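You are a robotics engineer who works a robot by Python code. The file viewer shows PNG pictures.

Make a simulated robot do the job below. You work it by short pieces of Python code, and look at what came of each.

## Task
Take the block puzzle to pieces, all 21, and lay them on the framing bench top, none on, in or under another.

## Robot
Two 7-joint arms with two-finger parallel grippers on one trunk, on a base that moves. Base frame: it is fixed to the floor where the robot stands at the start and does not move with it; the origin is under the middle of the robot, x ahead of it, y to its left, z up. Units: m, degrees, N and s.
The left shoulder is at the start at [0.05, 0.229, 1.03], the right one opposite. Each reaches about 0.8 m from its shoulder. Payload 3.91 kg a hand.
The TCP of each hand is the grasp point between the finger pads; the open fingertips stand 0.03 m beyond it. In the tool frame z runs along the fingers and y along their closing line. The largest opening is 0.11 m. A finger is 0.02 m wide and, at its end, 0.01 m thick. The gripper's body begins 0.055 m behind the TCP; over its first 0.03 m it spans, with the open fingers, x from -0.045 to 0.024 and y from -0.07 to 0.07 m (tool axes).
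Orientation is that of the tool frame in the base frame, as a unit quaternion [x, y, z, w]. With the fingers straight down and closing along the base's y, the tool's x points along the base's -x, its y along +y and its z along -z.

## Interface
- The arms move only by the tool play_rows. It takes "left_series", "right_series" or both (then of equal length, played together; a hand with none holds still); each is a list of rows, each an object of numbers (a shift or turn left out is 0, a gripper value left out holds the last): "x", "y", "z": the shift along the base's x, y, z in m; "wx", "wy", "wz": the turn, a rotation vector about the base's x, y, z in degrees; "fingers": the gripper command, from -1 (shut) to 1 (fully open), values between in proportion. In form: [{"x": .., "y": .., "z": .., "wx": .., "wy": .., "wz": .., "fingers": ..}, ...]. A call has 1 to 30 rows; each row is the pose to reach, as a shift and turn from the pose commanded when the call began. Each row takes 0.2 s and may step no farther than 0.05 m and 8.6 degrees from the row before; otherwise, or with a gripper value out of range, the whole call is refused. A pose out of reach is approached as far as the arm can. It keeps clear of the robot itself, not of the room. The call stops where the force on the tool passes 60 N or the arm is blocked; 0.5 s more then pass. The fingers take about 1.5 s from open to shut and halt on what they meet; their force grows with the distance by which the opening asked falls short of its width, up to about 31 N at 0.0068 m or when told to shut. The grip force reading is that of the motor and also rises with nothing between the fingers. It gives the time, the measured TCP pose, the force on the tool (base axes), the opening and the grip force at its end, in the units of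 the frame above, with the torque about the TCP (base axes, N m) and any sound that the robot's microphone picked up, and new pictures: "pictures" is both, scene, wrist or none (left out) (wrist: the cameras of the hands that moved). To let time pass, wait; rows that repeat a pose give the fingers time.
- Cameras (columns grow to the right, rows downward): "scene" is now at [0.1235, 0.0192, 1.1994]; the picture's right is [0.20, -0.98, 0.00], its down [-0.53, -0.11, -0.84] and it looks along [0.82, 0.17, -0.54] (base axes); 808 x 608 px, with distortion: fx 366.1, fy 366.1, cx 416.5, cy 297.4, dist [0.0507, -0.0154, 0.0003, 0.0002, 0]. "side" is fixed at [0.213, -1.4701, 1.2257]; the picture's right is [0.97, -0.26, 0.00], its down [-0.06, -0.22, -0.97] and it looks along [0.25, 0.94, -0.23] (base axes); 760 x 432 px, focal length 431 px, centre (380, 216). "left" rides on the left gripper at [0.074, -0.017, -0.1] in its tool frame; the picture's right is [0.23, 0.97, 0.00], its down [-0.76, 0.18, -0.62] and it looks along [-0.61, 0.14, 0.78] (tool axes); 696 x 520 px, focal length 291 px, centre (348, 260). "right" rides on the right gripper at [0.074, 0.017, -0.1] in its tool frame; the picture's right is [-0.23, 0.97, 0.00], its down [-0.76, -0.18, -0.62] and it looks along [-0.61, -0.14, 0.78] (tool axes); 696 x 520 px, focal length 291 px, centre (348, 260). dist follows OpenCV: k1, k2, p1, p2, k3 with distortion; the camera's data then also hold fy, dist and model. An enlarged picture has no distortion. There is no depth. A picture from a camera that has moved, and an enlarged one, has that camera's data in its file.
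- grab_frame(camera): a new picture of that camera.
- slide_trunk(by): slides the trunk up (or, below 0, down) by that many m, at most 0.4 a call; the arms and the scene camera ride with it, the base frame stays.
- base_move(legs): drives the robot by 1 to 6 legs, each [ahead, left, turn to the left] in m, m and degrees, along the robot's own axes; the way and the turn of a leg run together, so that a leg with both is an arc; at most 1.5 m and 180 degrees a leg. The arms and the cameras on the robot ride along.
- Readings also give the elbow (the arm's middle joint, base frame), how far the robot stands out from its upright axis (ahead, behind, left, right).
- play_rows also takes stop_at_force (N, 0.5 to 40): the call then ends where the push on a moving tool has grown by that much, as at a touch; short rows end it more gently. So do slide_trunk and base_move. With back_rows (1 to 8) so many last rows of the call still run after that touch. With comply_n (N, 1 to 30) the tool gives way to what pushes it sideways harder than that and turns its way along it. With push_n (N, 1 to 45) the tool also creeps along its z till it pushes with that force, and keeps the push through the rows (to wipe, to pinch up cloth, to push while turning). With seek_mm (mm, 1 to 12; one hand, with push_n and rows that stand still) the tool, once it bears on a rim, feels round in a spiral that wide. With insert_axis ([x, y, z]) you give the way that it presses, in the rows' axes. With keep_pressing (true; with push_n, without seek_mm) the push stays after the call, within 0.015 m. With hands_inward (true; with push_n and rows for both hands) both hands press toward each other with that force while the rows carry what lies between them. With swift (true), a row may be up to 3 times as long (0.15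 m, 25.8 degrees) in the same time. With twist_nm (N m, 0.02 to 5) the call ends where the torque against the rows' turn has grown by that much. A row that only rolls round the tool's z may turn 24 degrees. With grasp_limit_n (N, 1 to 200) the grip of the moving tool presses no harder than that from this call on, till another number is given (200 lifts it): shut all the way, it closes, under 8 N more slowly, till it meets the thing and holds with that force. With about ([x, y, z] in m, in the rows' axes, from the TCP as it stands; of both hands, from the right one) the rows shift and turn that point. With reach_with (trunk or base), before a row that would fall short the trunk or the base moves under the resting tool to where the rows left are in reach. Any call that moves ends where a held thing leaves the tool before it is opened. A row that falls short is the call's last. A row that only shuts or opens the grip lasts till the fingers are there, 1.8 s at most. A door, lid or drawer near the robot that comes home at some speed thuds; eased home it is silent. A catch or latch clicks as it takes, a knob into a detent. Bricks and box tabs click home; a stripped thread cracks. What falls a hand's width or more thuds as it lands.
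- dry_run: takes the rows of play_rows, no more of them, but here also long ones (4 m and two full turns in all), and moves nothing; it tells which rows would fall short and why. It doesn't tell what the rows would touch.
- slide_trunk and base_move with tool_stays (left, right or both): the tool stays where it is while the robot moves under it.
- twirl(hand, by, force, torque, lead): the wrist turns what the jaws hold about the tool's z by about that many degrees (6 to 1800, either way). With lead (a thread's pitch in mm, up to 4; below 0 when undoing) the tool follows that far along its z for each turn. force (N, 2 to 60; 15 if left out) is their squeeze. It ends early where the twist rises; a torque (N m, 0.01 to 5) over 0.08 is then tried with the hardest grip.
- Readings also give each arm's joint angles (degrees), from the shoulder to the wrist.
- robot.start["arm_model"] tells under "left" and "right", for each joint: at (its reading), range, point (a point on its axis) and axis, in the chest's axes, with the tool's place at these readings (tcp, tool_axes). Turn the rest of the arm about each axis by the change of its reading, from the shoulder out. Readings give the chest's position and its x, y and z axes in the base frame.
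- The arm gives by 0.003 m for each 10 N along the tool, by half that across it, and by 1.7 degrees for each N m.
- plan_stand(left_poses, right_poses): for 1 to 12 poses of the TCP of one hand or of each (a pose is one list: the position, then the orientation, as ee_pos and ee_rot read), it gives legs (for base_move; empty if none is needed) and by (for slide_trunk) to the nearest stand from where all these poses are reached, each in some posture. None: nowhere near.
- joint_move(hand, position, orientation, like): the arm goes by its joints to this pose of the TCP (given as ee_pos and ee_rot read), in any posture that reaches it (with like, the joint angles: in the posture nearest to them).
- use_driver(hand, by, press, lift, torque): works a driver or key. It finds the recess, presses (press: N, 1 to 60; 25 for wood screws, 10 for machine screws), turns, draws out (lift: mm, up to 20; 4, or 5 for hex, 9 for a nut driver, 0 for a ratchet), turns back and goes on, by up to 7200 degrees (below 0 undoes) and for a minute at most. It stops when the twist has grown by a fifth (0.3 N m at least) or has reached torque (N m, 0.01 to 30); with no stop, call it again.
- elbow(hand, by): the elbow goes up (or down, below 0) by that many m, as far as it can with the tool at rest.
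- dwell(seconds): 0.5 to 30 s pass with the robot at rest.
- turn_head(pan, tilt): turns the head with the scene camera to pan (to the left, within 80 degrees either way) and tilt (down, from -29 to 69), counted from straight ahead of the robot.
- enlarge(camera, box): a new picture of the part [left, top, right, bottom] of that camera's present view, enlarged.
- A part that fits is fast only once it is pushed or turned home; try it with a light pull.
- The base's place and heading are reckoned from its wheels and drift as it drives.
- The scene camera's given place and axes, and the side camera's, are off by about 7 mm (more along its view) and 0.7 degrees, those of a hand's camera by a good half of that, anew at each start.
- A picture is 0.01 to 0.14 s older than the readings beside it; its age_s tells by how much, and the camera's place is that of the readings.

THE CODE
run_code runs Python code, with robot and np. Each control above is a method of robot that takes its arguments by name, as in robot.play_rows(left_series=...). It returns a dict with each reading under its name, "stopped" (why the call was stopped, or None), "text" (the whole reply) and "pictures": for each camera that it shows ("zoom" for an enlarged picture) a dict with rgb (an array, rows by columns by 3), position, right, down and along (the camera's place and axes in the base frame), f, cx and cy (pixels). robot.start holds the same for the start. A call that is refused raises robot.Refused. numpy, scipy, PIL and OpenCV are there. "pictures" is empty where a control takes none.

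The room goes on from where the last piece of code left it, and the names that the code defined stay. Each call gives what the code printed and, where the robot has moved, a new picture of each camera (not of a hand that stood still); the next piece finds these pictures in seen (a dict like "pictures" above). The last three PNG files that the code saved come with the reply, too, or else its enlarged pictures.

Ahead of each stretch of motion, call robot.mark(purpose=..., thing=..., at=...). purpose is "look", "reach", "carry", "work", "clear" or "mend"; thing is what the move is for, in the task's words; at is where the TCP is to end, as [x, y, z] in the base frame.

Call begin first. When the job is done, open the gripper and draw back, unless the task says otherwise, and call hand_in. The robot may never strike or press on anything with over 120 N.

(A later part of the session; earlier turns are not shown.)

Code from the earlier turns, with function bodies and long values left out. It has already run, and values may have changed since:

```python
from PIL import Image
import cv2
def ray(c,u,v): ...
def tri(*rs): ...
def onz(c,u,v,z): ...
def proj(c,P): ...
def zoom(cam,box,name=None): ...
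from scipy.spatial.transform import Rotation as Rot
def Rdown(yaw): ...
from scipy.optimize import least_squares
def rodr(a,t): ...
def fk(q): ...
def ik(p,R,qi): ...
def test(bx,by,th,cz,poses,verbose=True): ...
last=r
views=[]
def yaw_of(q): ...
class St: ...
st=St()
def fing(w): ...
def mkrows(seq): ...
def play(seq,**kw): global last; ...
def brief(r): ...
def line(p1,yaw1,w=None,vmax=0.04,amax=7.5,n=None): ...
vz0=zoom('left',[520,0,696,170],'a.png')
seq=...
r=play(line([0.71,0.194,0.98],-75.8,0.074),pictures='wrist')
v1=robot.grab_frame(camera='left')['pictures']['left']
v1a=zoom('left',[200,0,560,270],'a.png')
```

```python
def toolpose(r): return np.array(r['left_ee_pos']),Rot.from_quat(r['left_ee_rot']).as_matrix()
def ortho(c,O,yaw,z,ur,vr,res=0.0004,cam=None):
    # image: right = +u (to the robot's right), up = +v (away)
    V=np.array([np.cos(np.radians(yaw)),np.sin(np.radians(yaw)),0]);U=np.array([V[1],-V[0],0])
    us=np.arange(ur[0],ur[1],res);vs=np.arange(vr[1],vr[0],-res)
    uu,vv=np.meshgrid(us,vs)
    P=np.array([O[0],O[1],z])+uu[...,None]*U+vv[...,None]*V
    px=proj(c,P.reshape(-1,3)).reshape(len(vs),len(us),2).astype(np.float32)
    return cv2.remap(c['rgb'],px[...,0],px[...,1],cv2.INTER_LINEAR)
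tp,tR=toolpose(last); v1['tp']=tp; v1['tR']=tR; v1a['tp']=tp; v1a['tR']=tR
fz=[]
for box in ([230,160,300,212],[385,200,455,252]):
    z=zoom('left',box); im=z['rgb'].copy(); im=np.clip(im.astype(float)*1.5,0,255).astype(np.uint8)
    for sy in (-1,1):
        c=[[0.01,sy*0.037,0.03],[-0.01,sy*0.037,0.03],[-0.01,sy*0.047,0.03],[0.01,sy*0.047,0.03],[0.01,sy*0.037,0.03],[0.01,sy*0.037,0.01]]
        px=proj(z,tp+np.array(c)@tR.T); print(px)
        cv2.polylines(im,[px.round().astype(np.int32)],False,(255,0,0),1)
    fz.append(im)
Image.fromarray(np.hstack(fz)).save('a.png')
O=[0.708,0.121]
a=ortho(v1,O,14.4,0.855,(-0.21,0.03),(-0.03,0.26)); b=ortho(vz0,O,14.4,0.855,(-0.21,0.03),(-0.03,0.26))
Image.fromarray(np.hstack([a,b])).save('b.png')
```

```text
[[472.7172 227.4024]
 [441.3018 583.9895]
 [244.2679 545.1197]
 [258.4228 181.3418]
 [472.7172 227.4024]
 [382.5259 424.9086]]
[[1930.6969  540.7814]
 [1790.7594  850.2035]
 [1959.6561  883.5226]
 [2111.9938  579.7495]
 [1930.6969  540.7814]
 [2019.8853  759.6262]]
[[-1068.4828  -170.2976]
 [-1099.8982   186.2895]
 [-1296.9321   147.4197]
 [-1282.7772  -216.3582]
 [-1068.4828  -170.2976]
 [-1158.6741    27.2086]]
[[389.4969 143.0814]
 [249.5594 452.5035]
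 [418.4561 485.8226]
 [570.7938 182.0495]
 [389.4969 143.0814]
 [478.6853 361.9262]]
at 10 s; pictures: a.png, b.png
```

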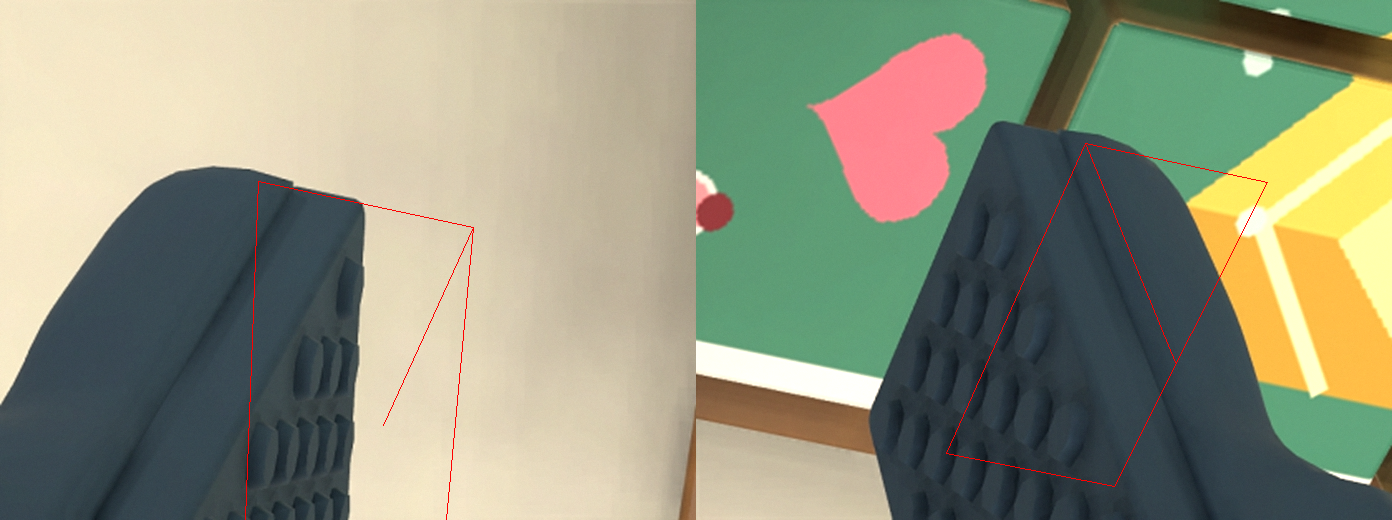

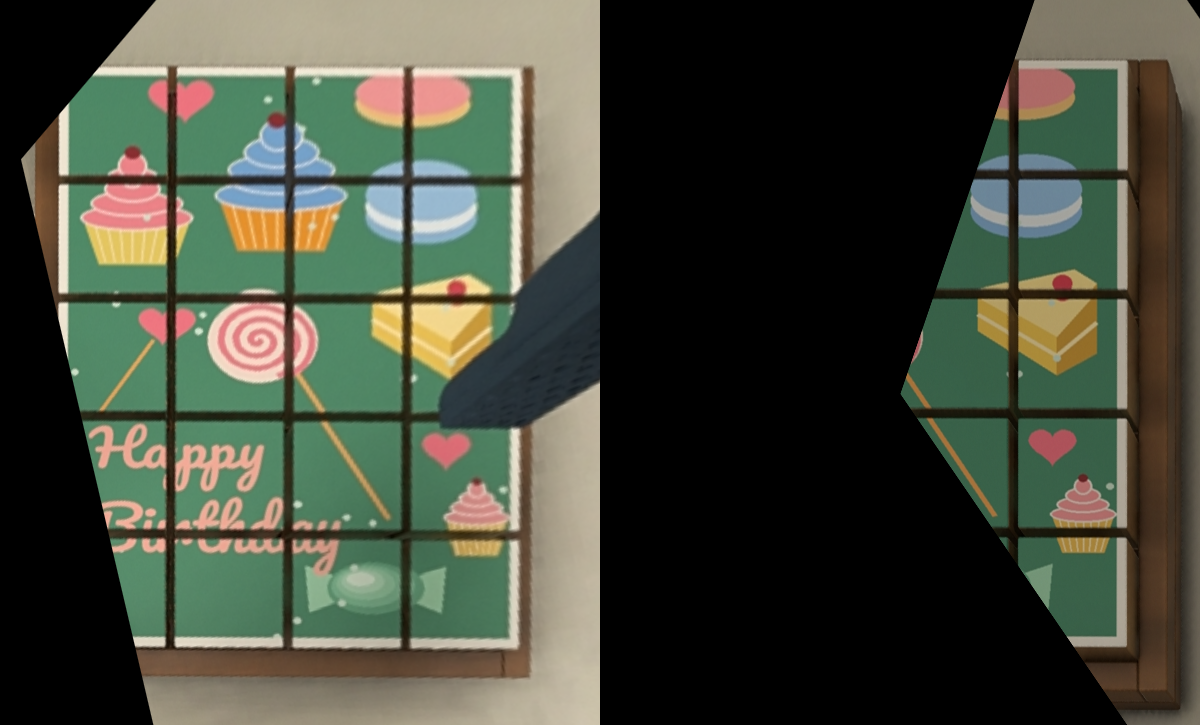

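```python
def axes(yaw):
    V=np.array([np.cos(np.radians(yaw)),np.sin(np.radians(yaw)),0]);return np.array([V[1],-V[0],0]),V
def band(prof,xs):
    k=np.argmin(cv2.GaussianBlur(prof[None].astype(np.float32),(0,0),3)[0]); lo=np.percentile(prof,8); hi=np.percentile(prof,70)
    if hi-lo<30: return None
    th=(lo+hi)/2; a=k;b=k
    if prof[k]>th: return None
    while a>0 and prof[a]<th:a-=1
    while b<len(prof)-1 and prof[b]<th:b+=1
    if a==0 or b==len(prof)-1: return None
    xa=a+(prof[a]-th)/(prof[a]-prof[a+1]); xb=b-(prof[b]-th)/(prof[b]-prof[b-1])
    return np.interp((xa+xb)/2,np.arange(len(xs)),xs),abs((xb-xa)*(xs[1]-xs[0]))
def crossings(c,O,yaw,z,pitch=0.047,skip=()):
    U,V=axes(yaw); out={}
    for i in range(1,4):
        for j in range(1,5):
            if (i,j) in skip: continue
            u0=-(4-i)*pitch+0.0015; v0=j*pitch-0.0015; res=0.0002
            im=ortho(c,O,yaw,z,(u0-0.016,u0+0.016),(v0-0.016,v0+0.016),res).astype(float)
            if (im.sum(2)==0).mean()>0.1: continue
            g=im[...,1]; us=np.arange(u0-0.016,u0+0.016,res); vs=np.arange(v0+0.016,v0-0.016,-res)
            bu=band(np.median(g,0),us); bv=band(np.median(g,1),vs)
            if bu and bv and bu[1]<0.006 and bv[1]<0.006:
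                P=np.array([O[0],O[1],z])+bu[0]*U+bv[0]*V
                out[(i,j)]=(proj(c,P)[0],bu[1],bv[1])
    return out
c1=crossings(v1,O,14.4,0.855); 
vz0['tp']=np.array([0.6174,-0.1063,1.1635]); 
c0=crossings(vz0,O,14.4,0.855); c1a=crossings(v1a,O,14.4,0.855)
for c in (c0,c1,c1a): print({k:(np.round(v[0],1).tolist(),round(v[1]*1000,1),round(v[2]*1000,1)) for k,v in c.items()})
# nominal camera in tool frame
Rc=np.array([v1['right'],v1['down'],v1['along']]).T
CRt=tR.T@Rc; Cpt=tR.T@(v1['position']-tp); print(Cpt,CRt.T)
def corr(c,x):
    Rc=np.array([c['right'],c['down'],c['along']]).T
    Rtool=Rc@CRt.T
    R2=Rtool@Rot.from_rotvec(x[3:6]).as_matrix()@CRt
    d=dict(c); d['position']=np.array(c['position'])+Rtool@x[:3]; d['right'],d['down'],d['along']=R2.T
    return d
# finger corner observations in full-frame pixels: (tool x sign, y sign, width, u, v)
def full(box,u,v): s=(box[2]-box[0])/696; return (box[0]+u*s,box[1]+v*s)
fobs=[(1,-1,0.074,*full([230,160,300,212],364,203)),(1,1,0.074,*full([385,200,455,252],993-696,120)),(-1,1,0.074,*full([385,200,455,252],869-696,411))]
print(fobs, z['cx'],z['cy'],z['f'])
```

```text
{(3, 2): ([541.8, 119.2], np.float64(4.1), np.float64(4.0)), (3, 3): ([598.8, 207.1], np.float64(4.0), np.float64(3.8)), (3, 4): ([650.7, 286.8], np.float64(4.0), np.float64(3.9))}
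{(1, 1): ([414.4, 50.5], np.float64(3.7), np.float64(4.0)), (1, 2): ([482.0, 71.0], np.float64(3.7), np.float64(4.1)), (1, 3): ([545.1, 90.2], np.float64(3.8), np.float64(4.0)), (1, 4): ([604.1, 108.1], np.float64(3.7), np.float64(4.0)), (2, 1): ([390.5, 127.7], np.float64(4.0), np.float64(3.9)), (2, 2): ([450.1, 143.2], np.float64(4.1), np.float64(4.1)), (2, 3): ([506.0, 158.0], np.float64(4.0), np.float64(4.0)), (2, 4): ([559.1, 171.8], np.float64(3.9), np.float64(4.0)), (3, 1): ([372.2, 186.8], np.float64(4.1), np.float64(4.6)), (3, 2): ([425.5, 198.9], np.float64(4.1), np.float64(4.3)), (3, 3): ([476.0, 210.5], np.float64(4.0), np.float64(3.8)), (3, 4): ([523.9, 221.5], np.float64(4.0), np.float64(4.0))}
{(1, 1): ([414.7, 97.6], np.float64(3.6), np.float64(4.0)), (1, 2): ([544.8, 137.2], np.float64(3.6), np.float64(4.0)), (2, 1): ([368.7, 246.4], np.float64(4.0), np.float64(4.0)), (2, 2): ([483.4, 276.3], np.float64(4.0), np.float64(4.0)), (2, 3): ([591.1, 304.6], np.float64(3.9), np.float64(3.8)), (3, 1): ([333.5, 360.0], np.float64(4.0), np.float64(4.5)), (3, 2): ([436.0, 383.5], np.float64(4.1), np.float64(4.1)), (3, 3): ([533.3, 405.8], np.float64(4.0), np.float64(3.8)), (3, 4): ([625.6, 427.0], np.float64(4.0), np.float64(4.0))}
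[ 0.0733 -0.0176 -0.1002] [[ 0.2283  0.9736  0.0006]
 [-0.761   0.1789 -0.6236]
 [-0.6073  0.142   0.7817]]
[(1, -1, 0.074, 266.60919540229884, 180.41666666666666), (1, 1, 0.074, 414.87068965517244, 212.06896551724137), (-1, 1, 0.074, 402.39942528735634, 241.33620689655172)] -367.9 598.1 2892.7
at 10 s; pictures: none, as the robot has not moved
```

```python
def ortho(c,O,yaw,z,ur,vr,res=0.0004):
    U,V=axes(yaw)
    us=np.arange(ur[0],ur[1],res);vs=np.arange(vr[1],vr[0],-res)
    uu,vv=np.meshgrid(us,vs)
    P=np.array([O[0],O[1],z])+uu[...,None]*U+vv[...,None]*V
    px=proj(c,P.reshape(-1,3)).reshape(len(vs),len(us),2).astype(np.float32)-0.5
    return cv2.remap(c['rgb'],px[...,0],px[...,1],cv2.INTER_LINEAR)
obs=[(c,crossings(c,O,14.4,0.855,skip=s)) for c,s in ((vz0,()),(v1,[(3,1)]),(v1a,[(3,1)]))]
def gridpt(g,i,j):   # g: x,y of the grid's centre, z, yaw, pitch
    U,V=axes(g[3]); return np.array(g[:3])+(i-2)*g[4]*U+(j-2.5)*g[4]*V
def bundle(ztouch=None):
    def f(x):
        g=x[6:11]; res=[]
        for k,(c,ob) in enumerate(obs):
            cc=corr(c,x[:6]); cc['position']=cc['position']+x[12+3*k:15+3*k]
            for (i,j),o in ob.items():
                P=gridpt(g,i,j); dist=np.linalg.norm(P-cc['position'])
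                res+=list((proj(cc,P)[0]-o[0])/c['f']*dist/0.0003)
        cc=corr(v1,x[:6])
        for sx,sy,w,u,v in fobs:
            P=v1['tp']+v1['tR']@np.array([sx*0.0097,sy*(w/2+x[11]),0.03]); res+=list((proj(cc,P)[0]-[u,v])/0.7)
        res+=list(x[:3]/0.004)+list(x[3:6]/np.radians(0.45))+[x[11]/0.001]+list(x[12:]/0.0007)
        if ztouch: res.append((g[2]-ztouch)/0.0004)
        return np.array(res)
    x0=np.r_[np.zeros(6),0.8,0.24,0.855,14.4,0.047,0,np.zeros(3*len(obs))]
    s=least_squares(f,x0,x_scale=np.r_[[1e-3]*3,[1e-2]*3,[1e-3]*3,1,1e-3,1e-3,[1e-3]*(3*len(obs))])
    sd=np.sqrt(np.diag(np.linalg.inv(s.jac.T@s.jac)))
    print('cam mm',s.x[:3]*1000,'deg',np.degrees(s.x[3:6]),'grid',s.x[6:11],'sd',sd[6:11],'fing',s.x[11],'rms',np.sqrt(np.mean(s.fun**2)),s.x[12:]*1000)
    return s.x[:6],s.x[6:11]
CX,G=bundle()
```

```text
cam mm [ 0.5379  5.6275 -2.9489] deg [0.2623 0.1434 0.16  ] grid [ 0.8037  0.2434  0.8554 14.0175  0.0476] sd [0.0009 0.0011 0.0022 0.1752 0.0002] fing 0.0007299004173832973 rms 0.31343076731081 [-0.1057 -0.1304 -0.2955  0.0335  0.0553  0.1682  0.0722  0.0751  0.1273]
at 10 s; pictures: none, as the robot has not moved
```

```python
def W(u,v,z):
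    U,V=axes(G[3]); P=np.array([G[0],G[1],0])+u*U+v*V; P[2]=z; return P
def lz(box): return corr(zoom('left',box),CX)
p=G[4]
za=lz([320,0,440,90]); 
im=ortho(za,G[:2],G[3],G[2],(-0.075,-0.02),(-0.14,-0.055),0.0001)
Image.fromarray(np.clip(im*1.6,0,255).astype(np.uint8)).save('a.png')
Image.fromarray(np.clip(za['rgb']*1.8,0,255).astype(np.uint8)).save('b.png')
U,V=axes(G[3]); print('cam uv',(za['position']-W(0,0,G[2]))@np.array([U,V,[0,0,1]]).T)
```

```text
cam uv [-0.0476 -0.114   0.229 ]
at 10 s; pictures: a.png, b.png
```

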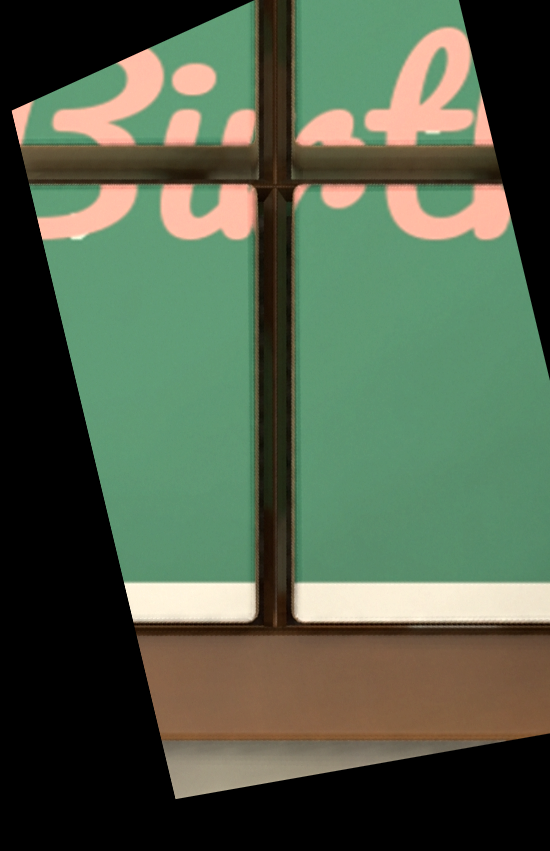

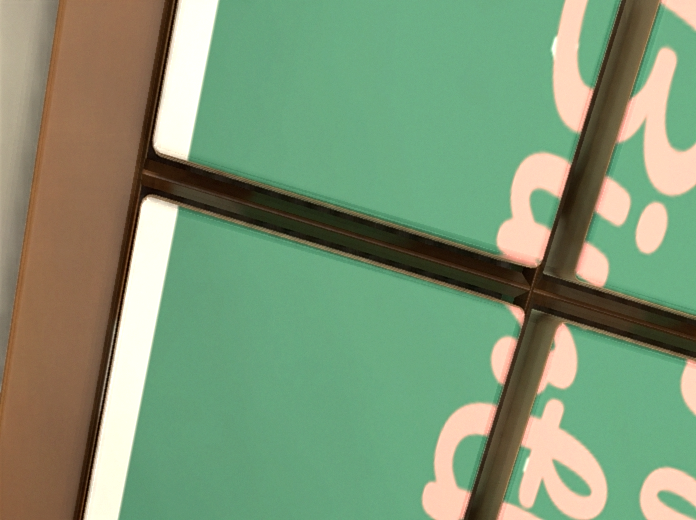

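```python
def blk(r,c): return np.array([(c-1.5)*G[4],(r-2)*G[4]])
nv=np.array([-1,1])/np.sqrt(2)
uv=blk(0,3)-nv*(0.010-0.0023)
tgt=W(*uv,G[2]+0.03+0.018); print(tgt)
robot.mark(purpose="reach",thing="near right corner block",at=list(map(float,tgt)))
r=play(line(tgt,G[3]-135,0.074),pictures='wrist'); brief(r)
def look():
    c=robot.grab_frame(camera='left')['pictures']['left']; c['tp'],c['tR']=toolpose(last); return c
v2=look()
v2a=zoom('left',[230,90,490,285],'a.png')
```

```text
[0.7247 0.1445 0.9034]
t 12.2 stop None pos [0.7249, 0.1447, 0.9039] err mm [0.2 0.2 0.5] yaw -121.1 F [-1.4, 0.0, -0.4] w 0.074 g 0.0 q [59.3, 117.1, -72.6, 117.6, 97.4, -74.6, -65.1]
at 12 s; pictures: scene, left, side, a.png
```

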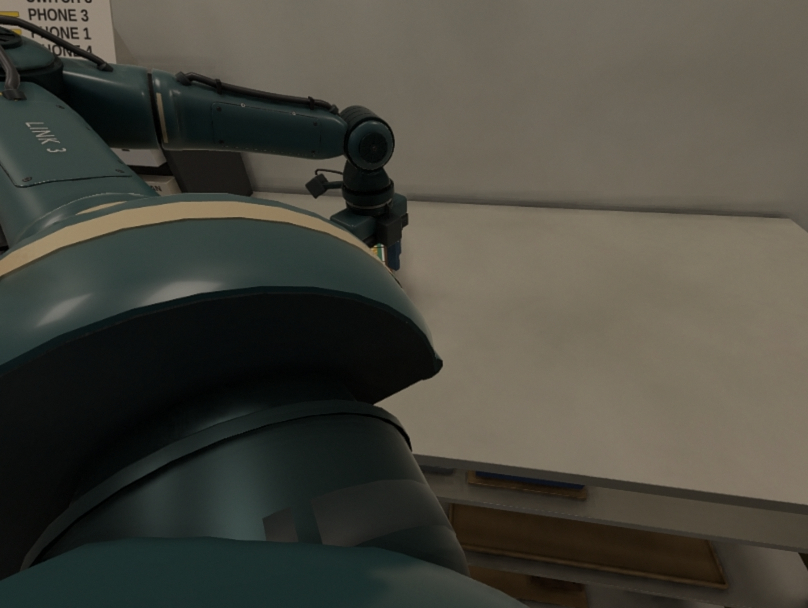

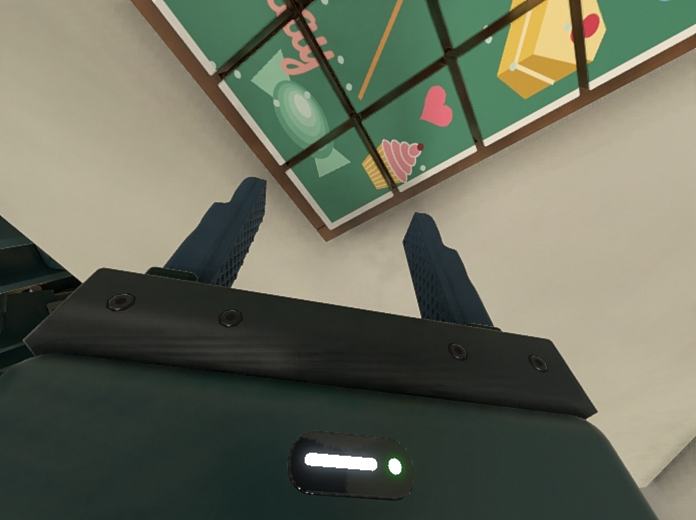

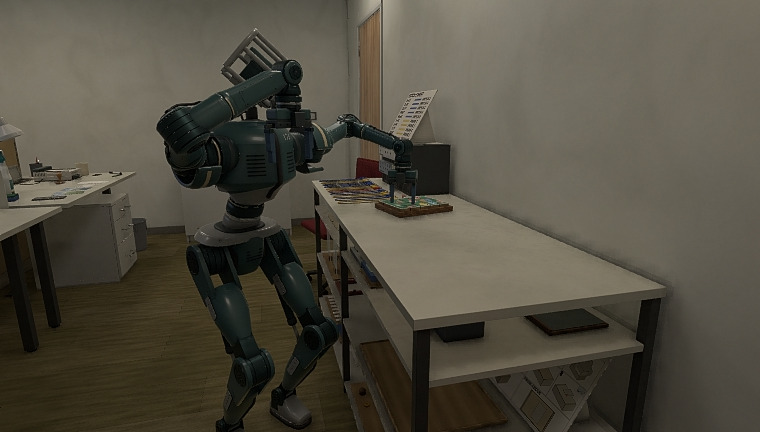

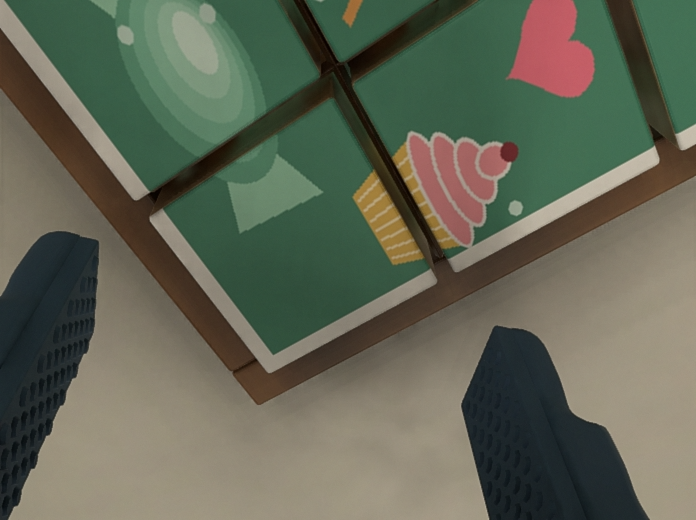

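```python
def raw_from(c,ob):  # crossings measured with corrected camera; pixels are the same
    return (c,ob)
def cross2(c,skip=()):
    cc=corr(c,CX); Oc=W(2*G[4]-0.0015,-2.5*G[4]+0.0015,0)[:2]
    return crossings(cc,Oc,G[3],G[2],pitch=G[4],skip=skip)
o2=cross2(v2); print(o2.keys()); obs.append((v2,o2))
CX,G=bundle()
ims=[]
for box in ([255,140,315,185],[365,165,425,210]):
    z=lz(box); ims.append(np.clip(z['rgb']*1.7,0,255).astype(np.uint8))
Image.fromarray(np.hstack(ims)).save('a.png')
zc=corr(v2a,CX); b=blk(0,3)
im=ortho(zc,G[:2],G[3],G[2],(b[0]-0.04,b[0]+0.04),(b[1]-0.04,b[1]+0.04),0.0001)
im=np.clip(im*1.5,0,255).astype(np.uint8); cv2.rectangle(im,(180,180),(620,620),(255,0,0),1)
Image.fromarray(im).save('b.png')
zoom('side',[385,185,435,220],'c.png')
```

```text
dict_keys([(3, 1), (3, 2)])
cam mm [ 1.3202  5.6199 -4.2519] deg [0.3079 0.1149 0.1902] grid [ 0.8033  0.2437  0.8563 13.9855  0.0476] sd [0.0007 0.0009 0.0016 0.1732 0.0002] fing 0.001080062875708781 rms 0.3543901477259104 [-0.1331 -0.1457 -0.2455 -0.1322 -0.2228  0.0506 -0.0937 -0.2002 -0.0084
  0.359   0.5687  0.2032]
at 12 s; pictures: a.png, b.png, c.png
```

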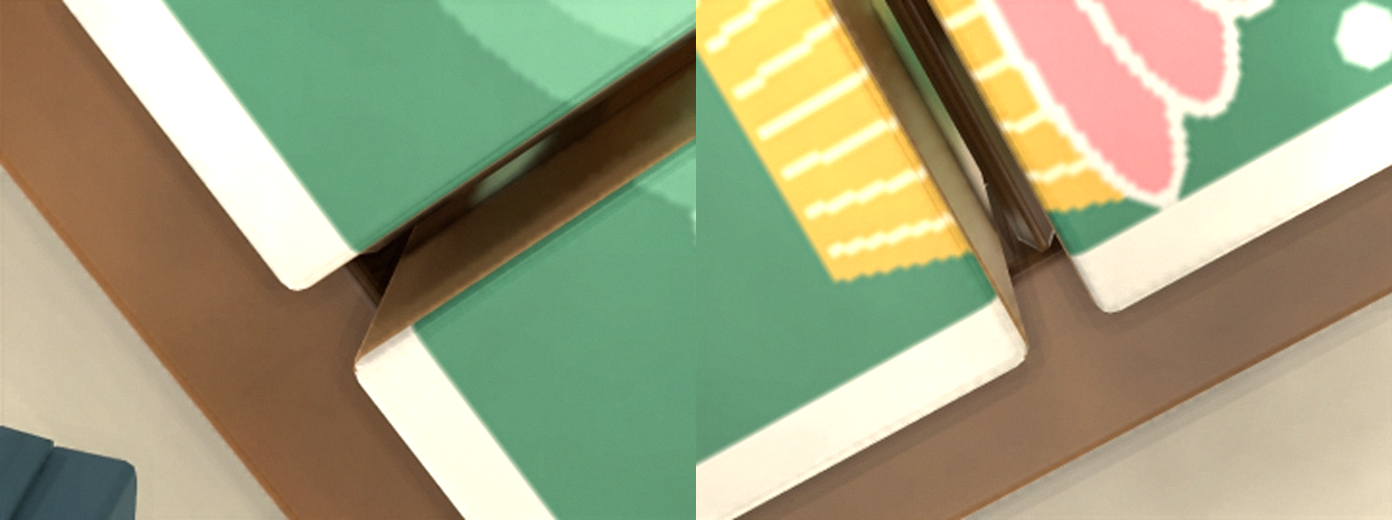

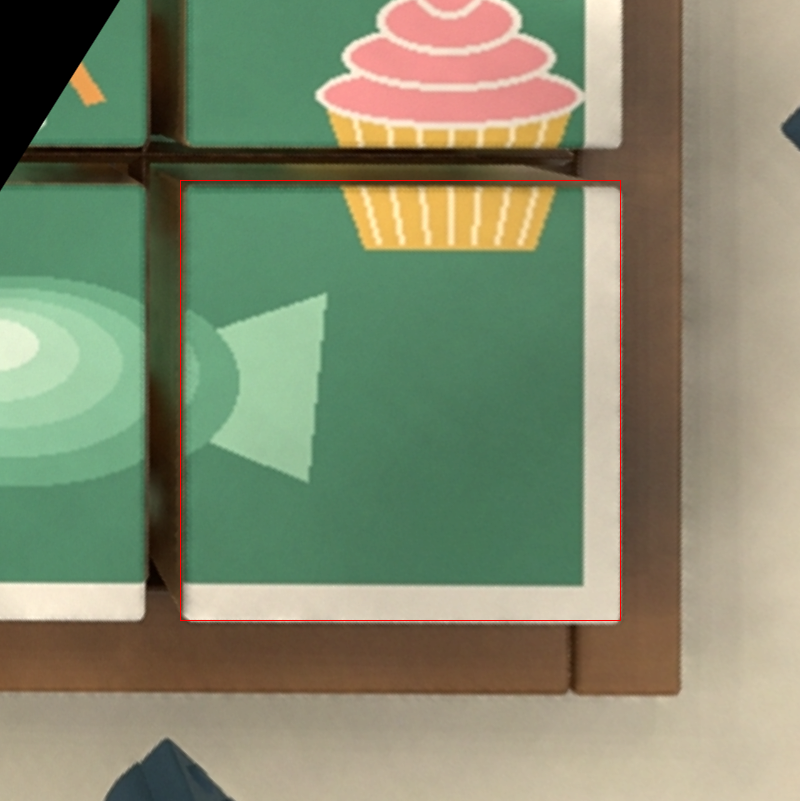

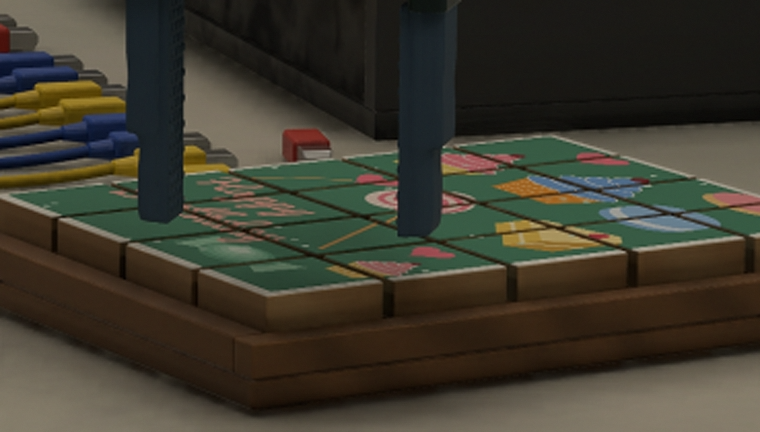

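```python
U,V=axes(G[3]); 
zA=lz([365,165,425,210]); zB=lz([325,95,385,140]); zC=lz([340,120,410,172])
print('cam uvh',(zA['position']-W(0,0,G[2]))@np.array([U,V,[0,0,1]]).T, 'block',blk(0,3))
def gam(im,g=0.55): return (255*(im/255.)**g).astype(np.uint8)
ims=[]
for z in (zA,zB):
    im=cv2.resize(gam(z['rgb']),None,fx=1.0,fy=1.0)
    ims.append(im)
Image.fromarray(np.hstack(ims)).save('a.png')
# marks along the block's vertical corner edge every 5 mm
b=blk(0,3); im=cv2.resize(gam(zA['rgb']),None,fx=2,fy=2,interpolation=cv2.INTER_CUBIC)
for h in range(0,31,5):
    q=proj(zA,W(b[0]+0.022,b[1]+0.0218,G[2]-h/1000))[0]*2; cv2.circle(im,tuple(q.round().astype(int)),3,(255,0,0),-1); cv2.putText(im,str(h),(int(q[0])-35,int(q[1])+5),0,0.5,(255,0,0),1)
    q=proj(zA,W(b[0]+0.0238,b[1]+0.0237,G[2]-h/1000))[0]*2; cv2.circle(im,tuple(q.round().astype(int)),3,(0,0,255),-1)
Image.fromarray(im[:800,200:1000]).save('b.png')
Image.fromarray(gam(zC['rgb'])).save('c.png')
```

```text
cam uvh [ 0.017  -0.0563  0.1519] block [ 0.0714 -0.0953]
at 12 s; pictures: a.png, b.png, c.png
```

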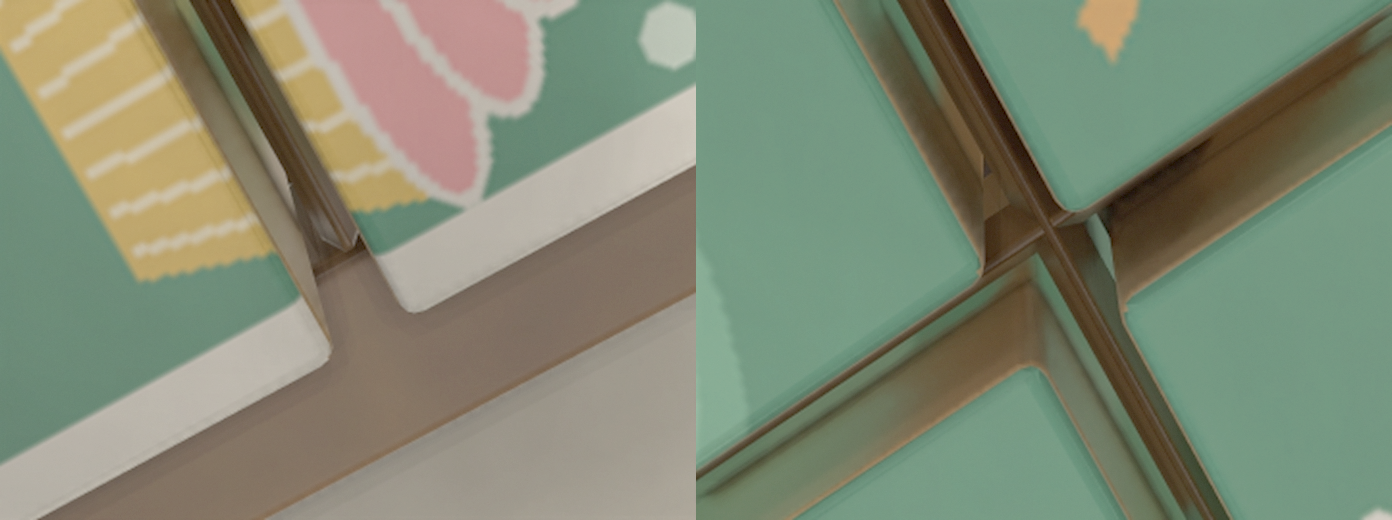

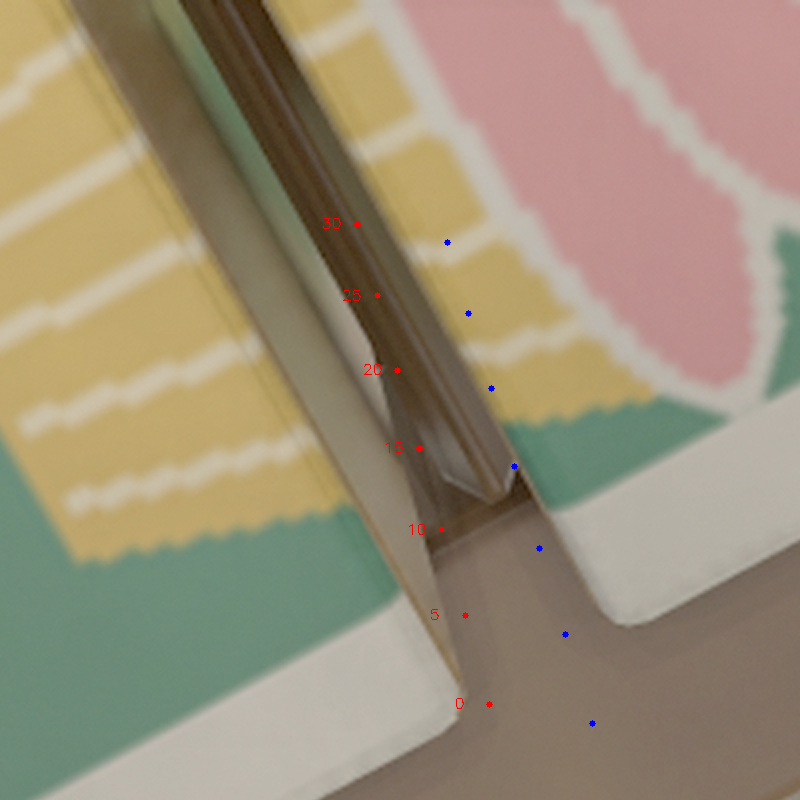

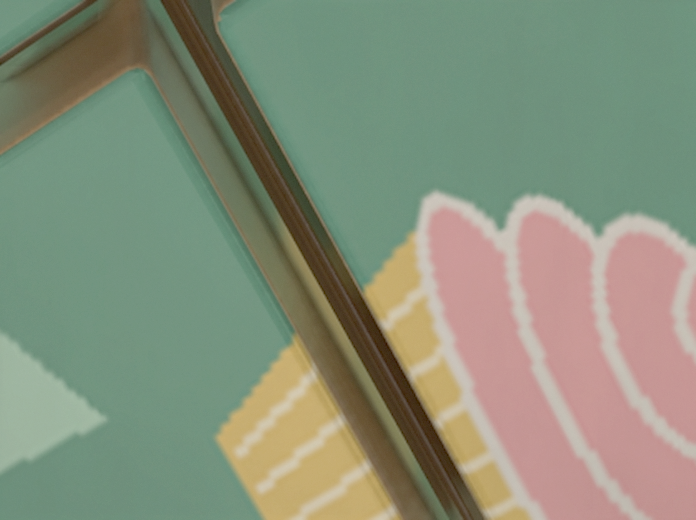

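```python
uv=blk(0,3)+np.array([0.00015,-0.0003])-nv*(0.010-0.0023)
tgt=W(*uv,G[2]+0.03-0.009); print(tgt)
robot.mark(purpose="reach",thing="near right corner block",at=list(map(float,tgt)))
r=play(line(tgt,G[3]-135,0.070,n=5),stop_at_force=5); brief(r)
v3=look()
def overlay(z,r=None,zs=None):
    r=r or last; tp,tR=toolpose(r); w=r['left_width']; im=gam(z['rgb'],0.7).copy()
    for sy in (-1,1):
        c=[[0.0097,sy*(w/2+0.01),0.03],[0.0097,sy*w/2,0.03],[-0.01,sy*w/2,0.03]]
        cv2.polylines(im,[proj(z,tp+np.array(c)@tR.T).round().astype(np.int32)],False,(255,0,0),1)
        e=tR[:,2]; t=0.03-( (tp+0.03*e)[2]-G[2])/e[2]
        c=[[0.0097,sy*(w/2+0.01),t],[0.0097,sy*w/2,t],[0.0097,sy*(w/2-0.012),t]]
        cv2.polylines(im,[proj(z,tp+np.array(c)@tR.T).round().astype(np.int32)],False,(0,0,255),1)
    return im
zl=lz([240,160,320,220]); zr=lz([365,185,445,245])
Image.fromarray(np.hstack([overlay(zl),overlay(zr)])).save('a.png')
zoom('side',[385,185,435,220],'c.png')
```

```text
[0.7239 0.1445 0.8773]
t 13.8 stop None pos [0.7241, 0.1447, 0.8781] err mm [0.2 0.2 0.8] yaw -121.1 F [0.1, 0.7, -0.2] w 0.0701 g 0.1 q [59.2, 115.8, -76.9, 117.5, 94.9, -70.7, -64.3]
at 14 s; pictures: scene, left, side, a.png, c.png
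```

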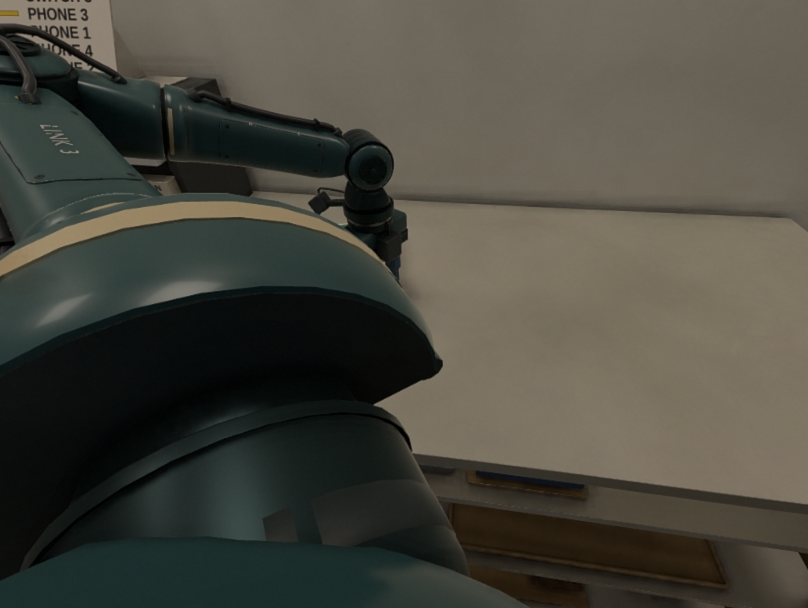

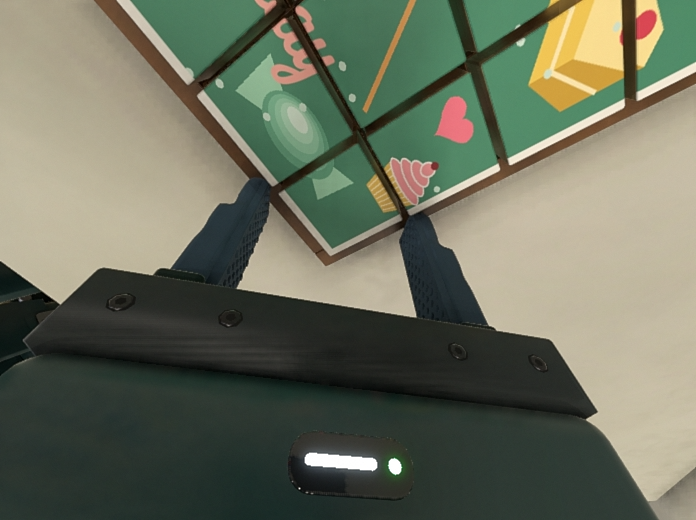

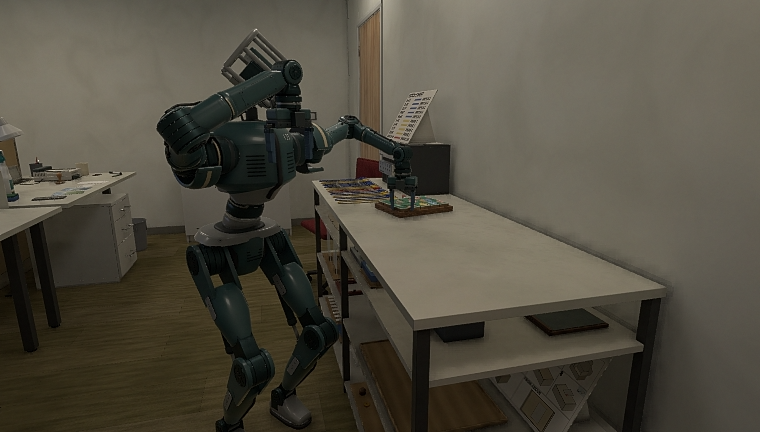

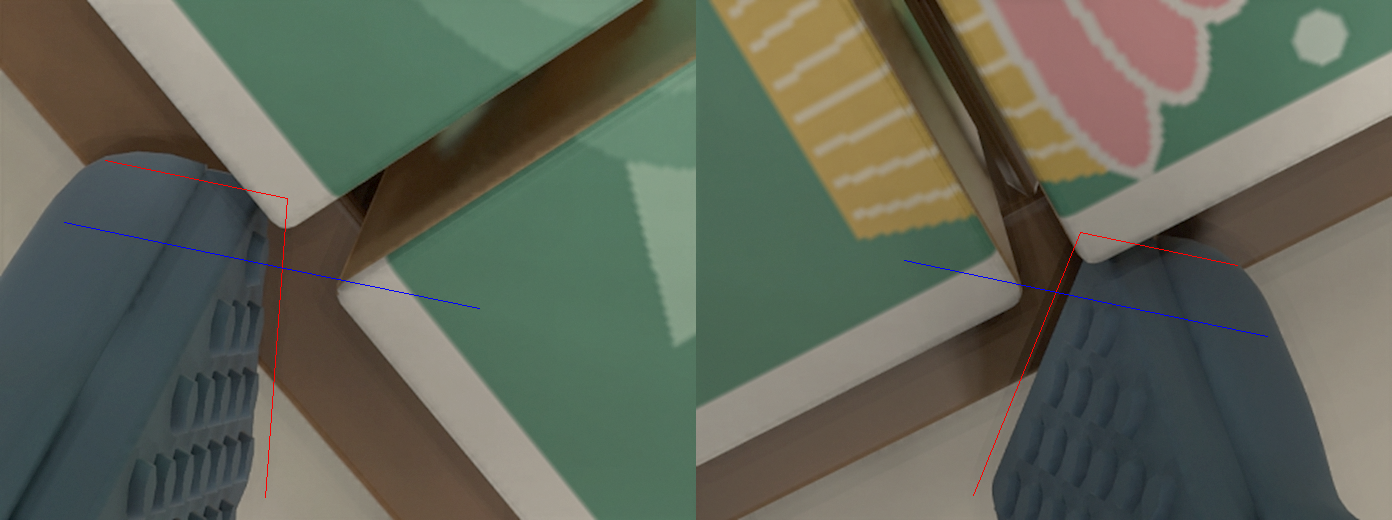

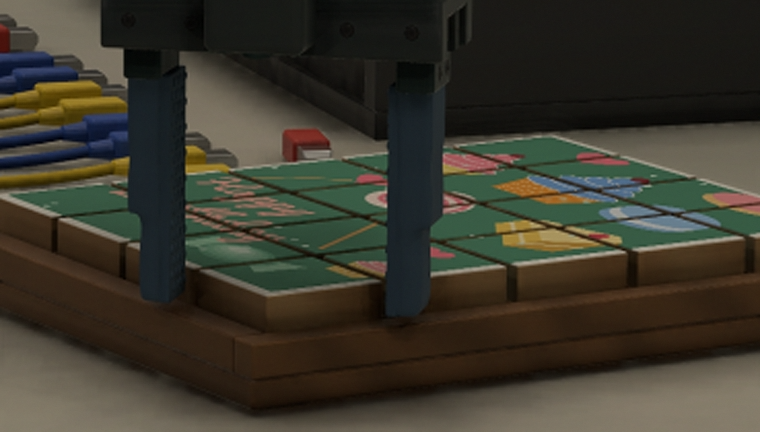

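```python
p0=st.p.copy()
seq=[(p0-[0,0,0.001*k],st.yaw,None) for k in range(1,8)]
seq.append((p0-[0,0,0.006],st.yaw,None))
r=play(seq,stop_at_force=2.5,back_rows=1); print(r['text'])
zl=lz([240,160,320,220]); zr=lz([365,185,445,245])
Image.fromarray(np.hstack([overlay(zl),overlay(zr)])).save('a.png')
zoom('side',[385,185,435,220],'c.png')
```

```text
time_s: 16.1
left_ee_pos: [0.7235, 0.1451, 0.8748]
left_ee_rot: [0.871, 0.492, 0.001, 0.001]
left_wrist_force: [-0.5, 0.3, -0.4]
left_ft_torque: [0.01, -0.01, 0.0]
left_width: 0.0701
left_gripper_force: 0.0
left_joint angles: [58.9, 115.6, -77.2, 117.3, 94.7, -70.2, -64.3]
left_elbow: [0.5491, 0.3686, 1.1618]
right_ee_pos: [0.2798, -0.301, 1.1298]
right_ee_rot: [0.456, 0.89, 0.0, -0.001]
right_wrist_force: [-0.3, 0.4, 0.7]
right_ft_torque: [0.02, -0.01, 0.02]
right_width: 0.1102
right_gripper_force: 0.1
right_joint angles: [105.9, 29.0, -64.8, 108.9, -63.9, 115.1, -90.9]
right_elbow: [0.0497, -0.4369, 1.1842]
left joints allow a turn about the tool's z of: [100.0, -230.0]
a touch in row 7; it went on from row 8
trunk travel left (down, up): [-0.321, 0.182]
robot x, y, heading: [0.1589, 0.0331, -54.7]
stands out: [0.392, 0.295, 0.612, 0.43]
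chest position: [0.1597, 0.0314, 1.1014]
chest axes: [[0.5828, -0.8126, 0.0], [0.8126, 0.5828, 0.0], [0.0, 0.0, 1.0]]
head pan, tilt: [62.0, 42.0]
at 16 s; pictures: scene, side, a.png, c.png
```

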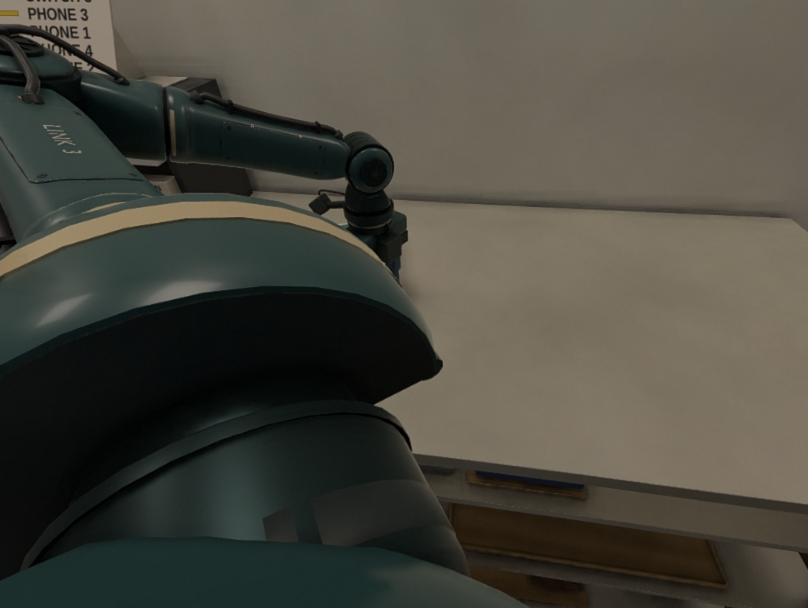

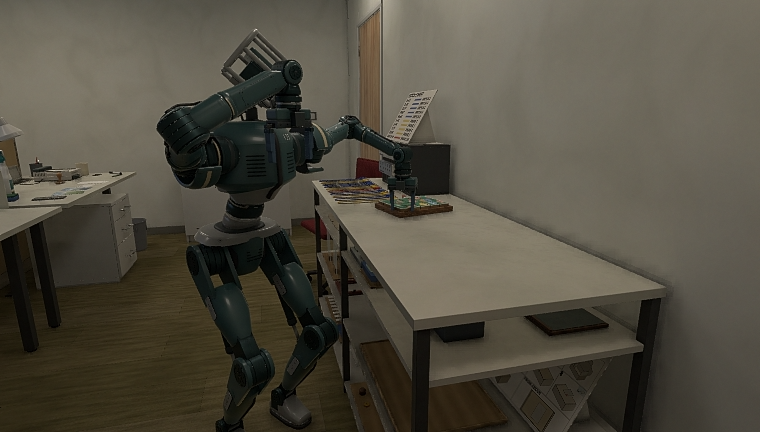

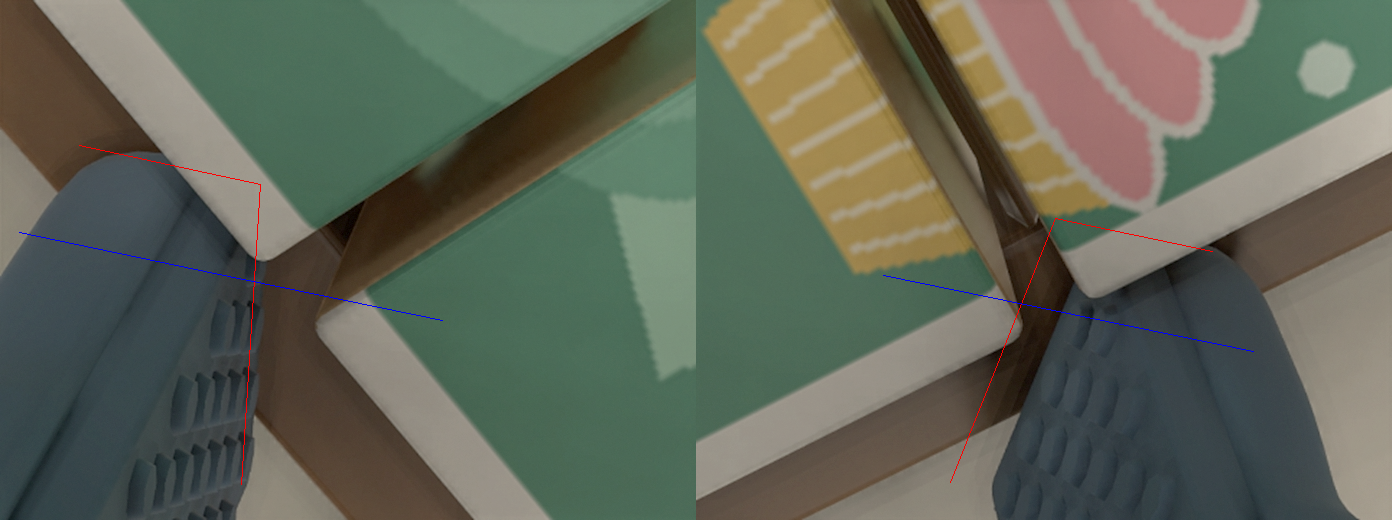

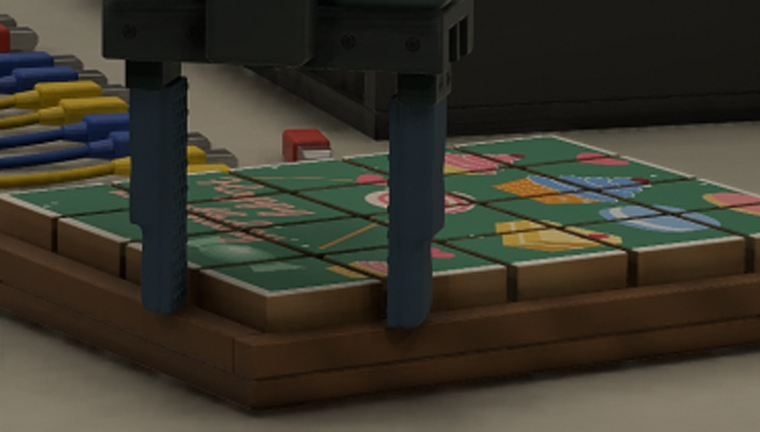

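```python
st.p=np.array([st.p[0],st.p[1],0.8745])
robot.mark(purpose="reach",thing="near right corner block",at=list(map(float,st.p)))
r=play([(st.p,st.yaw,0.05)],grasp_limit_n=10); brief(r)
def camtool(c):
    Rc=np.array([c['right'],c['down'],c['along']]).T; Rt=Rc@CRt.T
    return np.array(c['position'])-Rt@Cpt,Rt
for c in (v1,v2,v3,look()): print(c['tR'].T@(c['position']-c['tp']))
def lz(box):
    z=zoom('left',box); tp,tR=camtool(z); z=corr(z,CX); z['tp']=tp; z['tR']=tR; return z
def overlay(z,ztop=0.854):
    tp,tR=z['tp'],z['tR']; w=last['left_width']; im=gam(z['rgb'],0.7).copy()
    for sy in (-1,1):
        c=[[0.0097,sy*(w/2+0.01),0.03],[0.0097,sy*w/2,0.03],[-0.01,sy*w/2,0.03]]
        cv2.polylines(im,[proj(z,tp+np.array(c)@tR.T).round().astype(np.int32)],False,(255,0,0),1)
        e=tR[:,2]; t=0.03-( (tp+0.03*e)[2]-ztop)/e[2]
        c=[[0.0097,sy*(w/2+0.01),t],[0.0097,sy*w/2,t],[0.0097,sy*(w/2-0.012),t]]
        cv2.polylines(im,[proj(z,tp+np.array(c)@tR.T).round().astype(np.int32)],False,(0,0,255),1)
    return im
zl=lz([240,160,320,220]); zr=lz([365,185,445,245])
Image.fromarray(np.hstack([overlay(zl),overlay(zr)])).save('a.png')
```

```text
t 17.3 stop None pos [0.7234, 0.1451, 0.8749] err mm [-0.5  0.6  0.4] yaw -121.1 F [0.6, 0.4, -0.5] w 0.0612 g 9.3 q [59.0, 115.6, -77.2, 117.3, 94.7, -70.2, -64.3]
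[ 0.0733 -0.0176 -0.1002]
[ 0.0721 -0.017  -0.1   ]
[ 0.0737 -0.0179 -0.0998]
[ 0.0732 -0.0159 -0.1006]
at 17 s; pictures: scene, left, side, a.png
```

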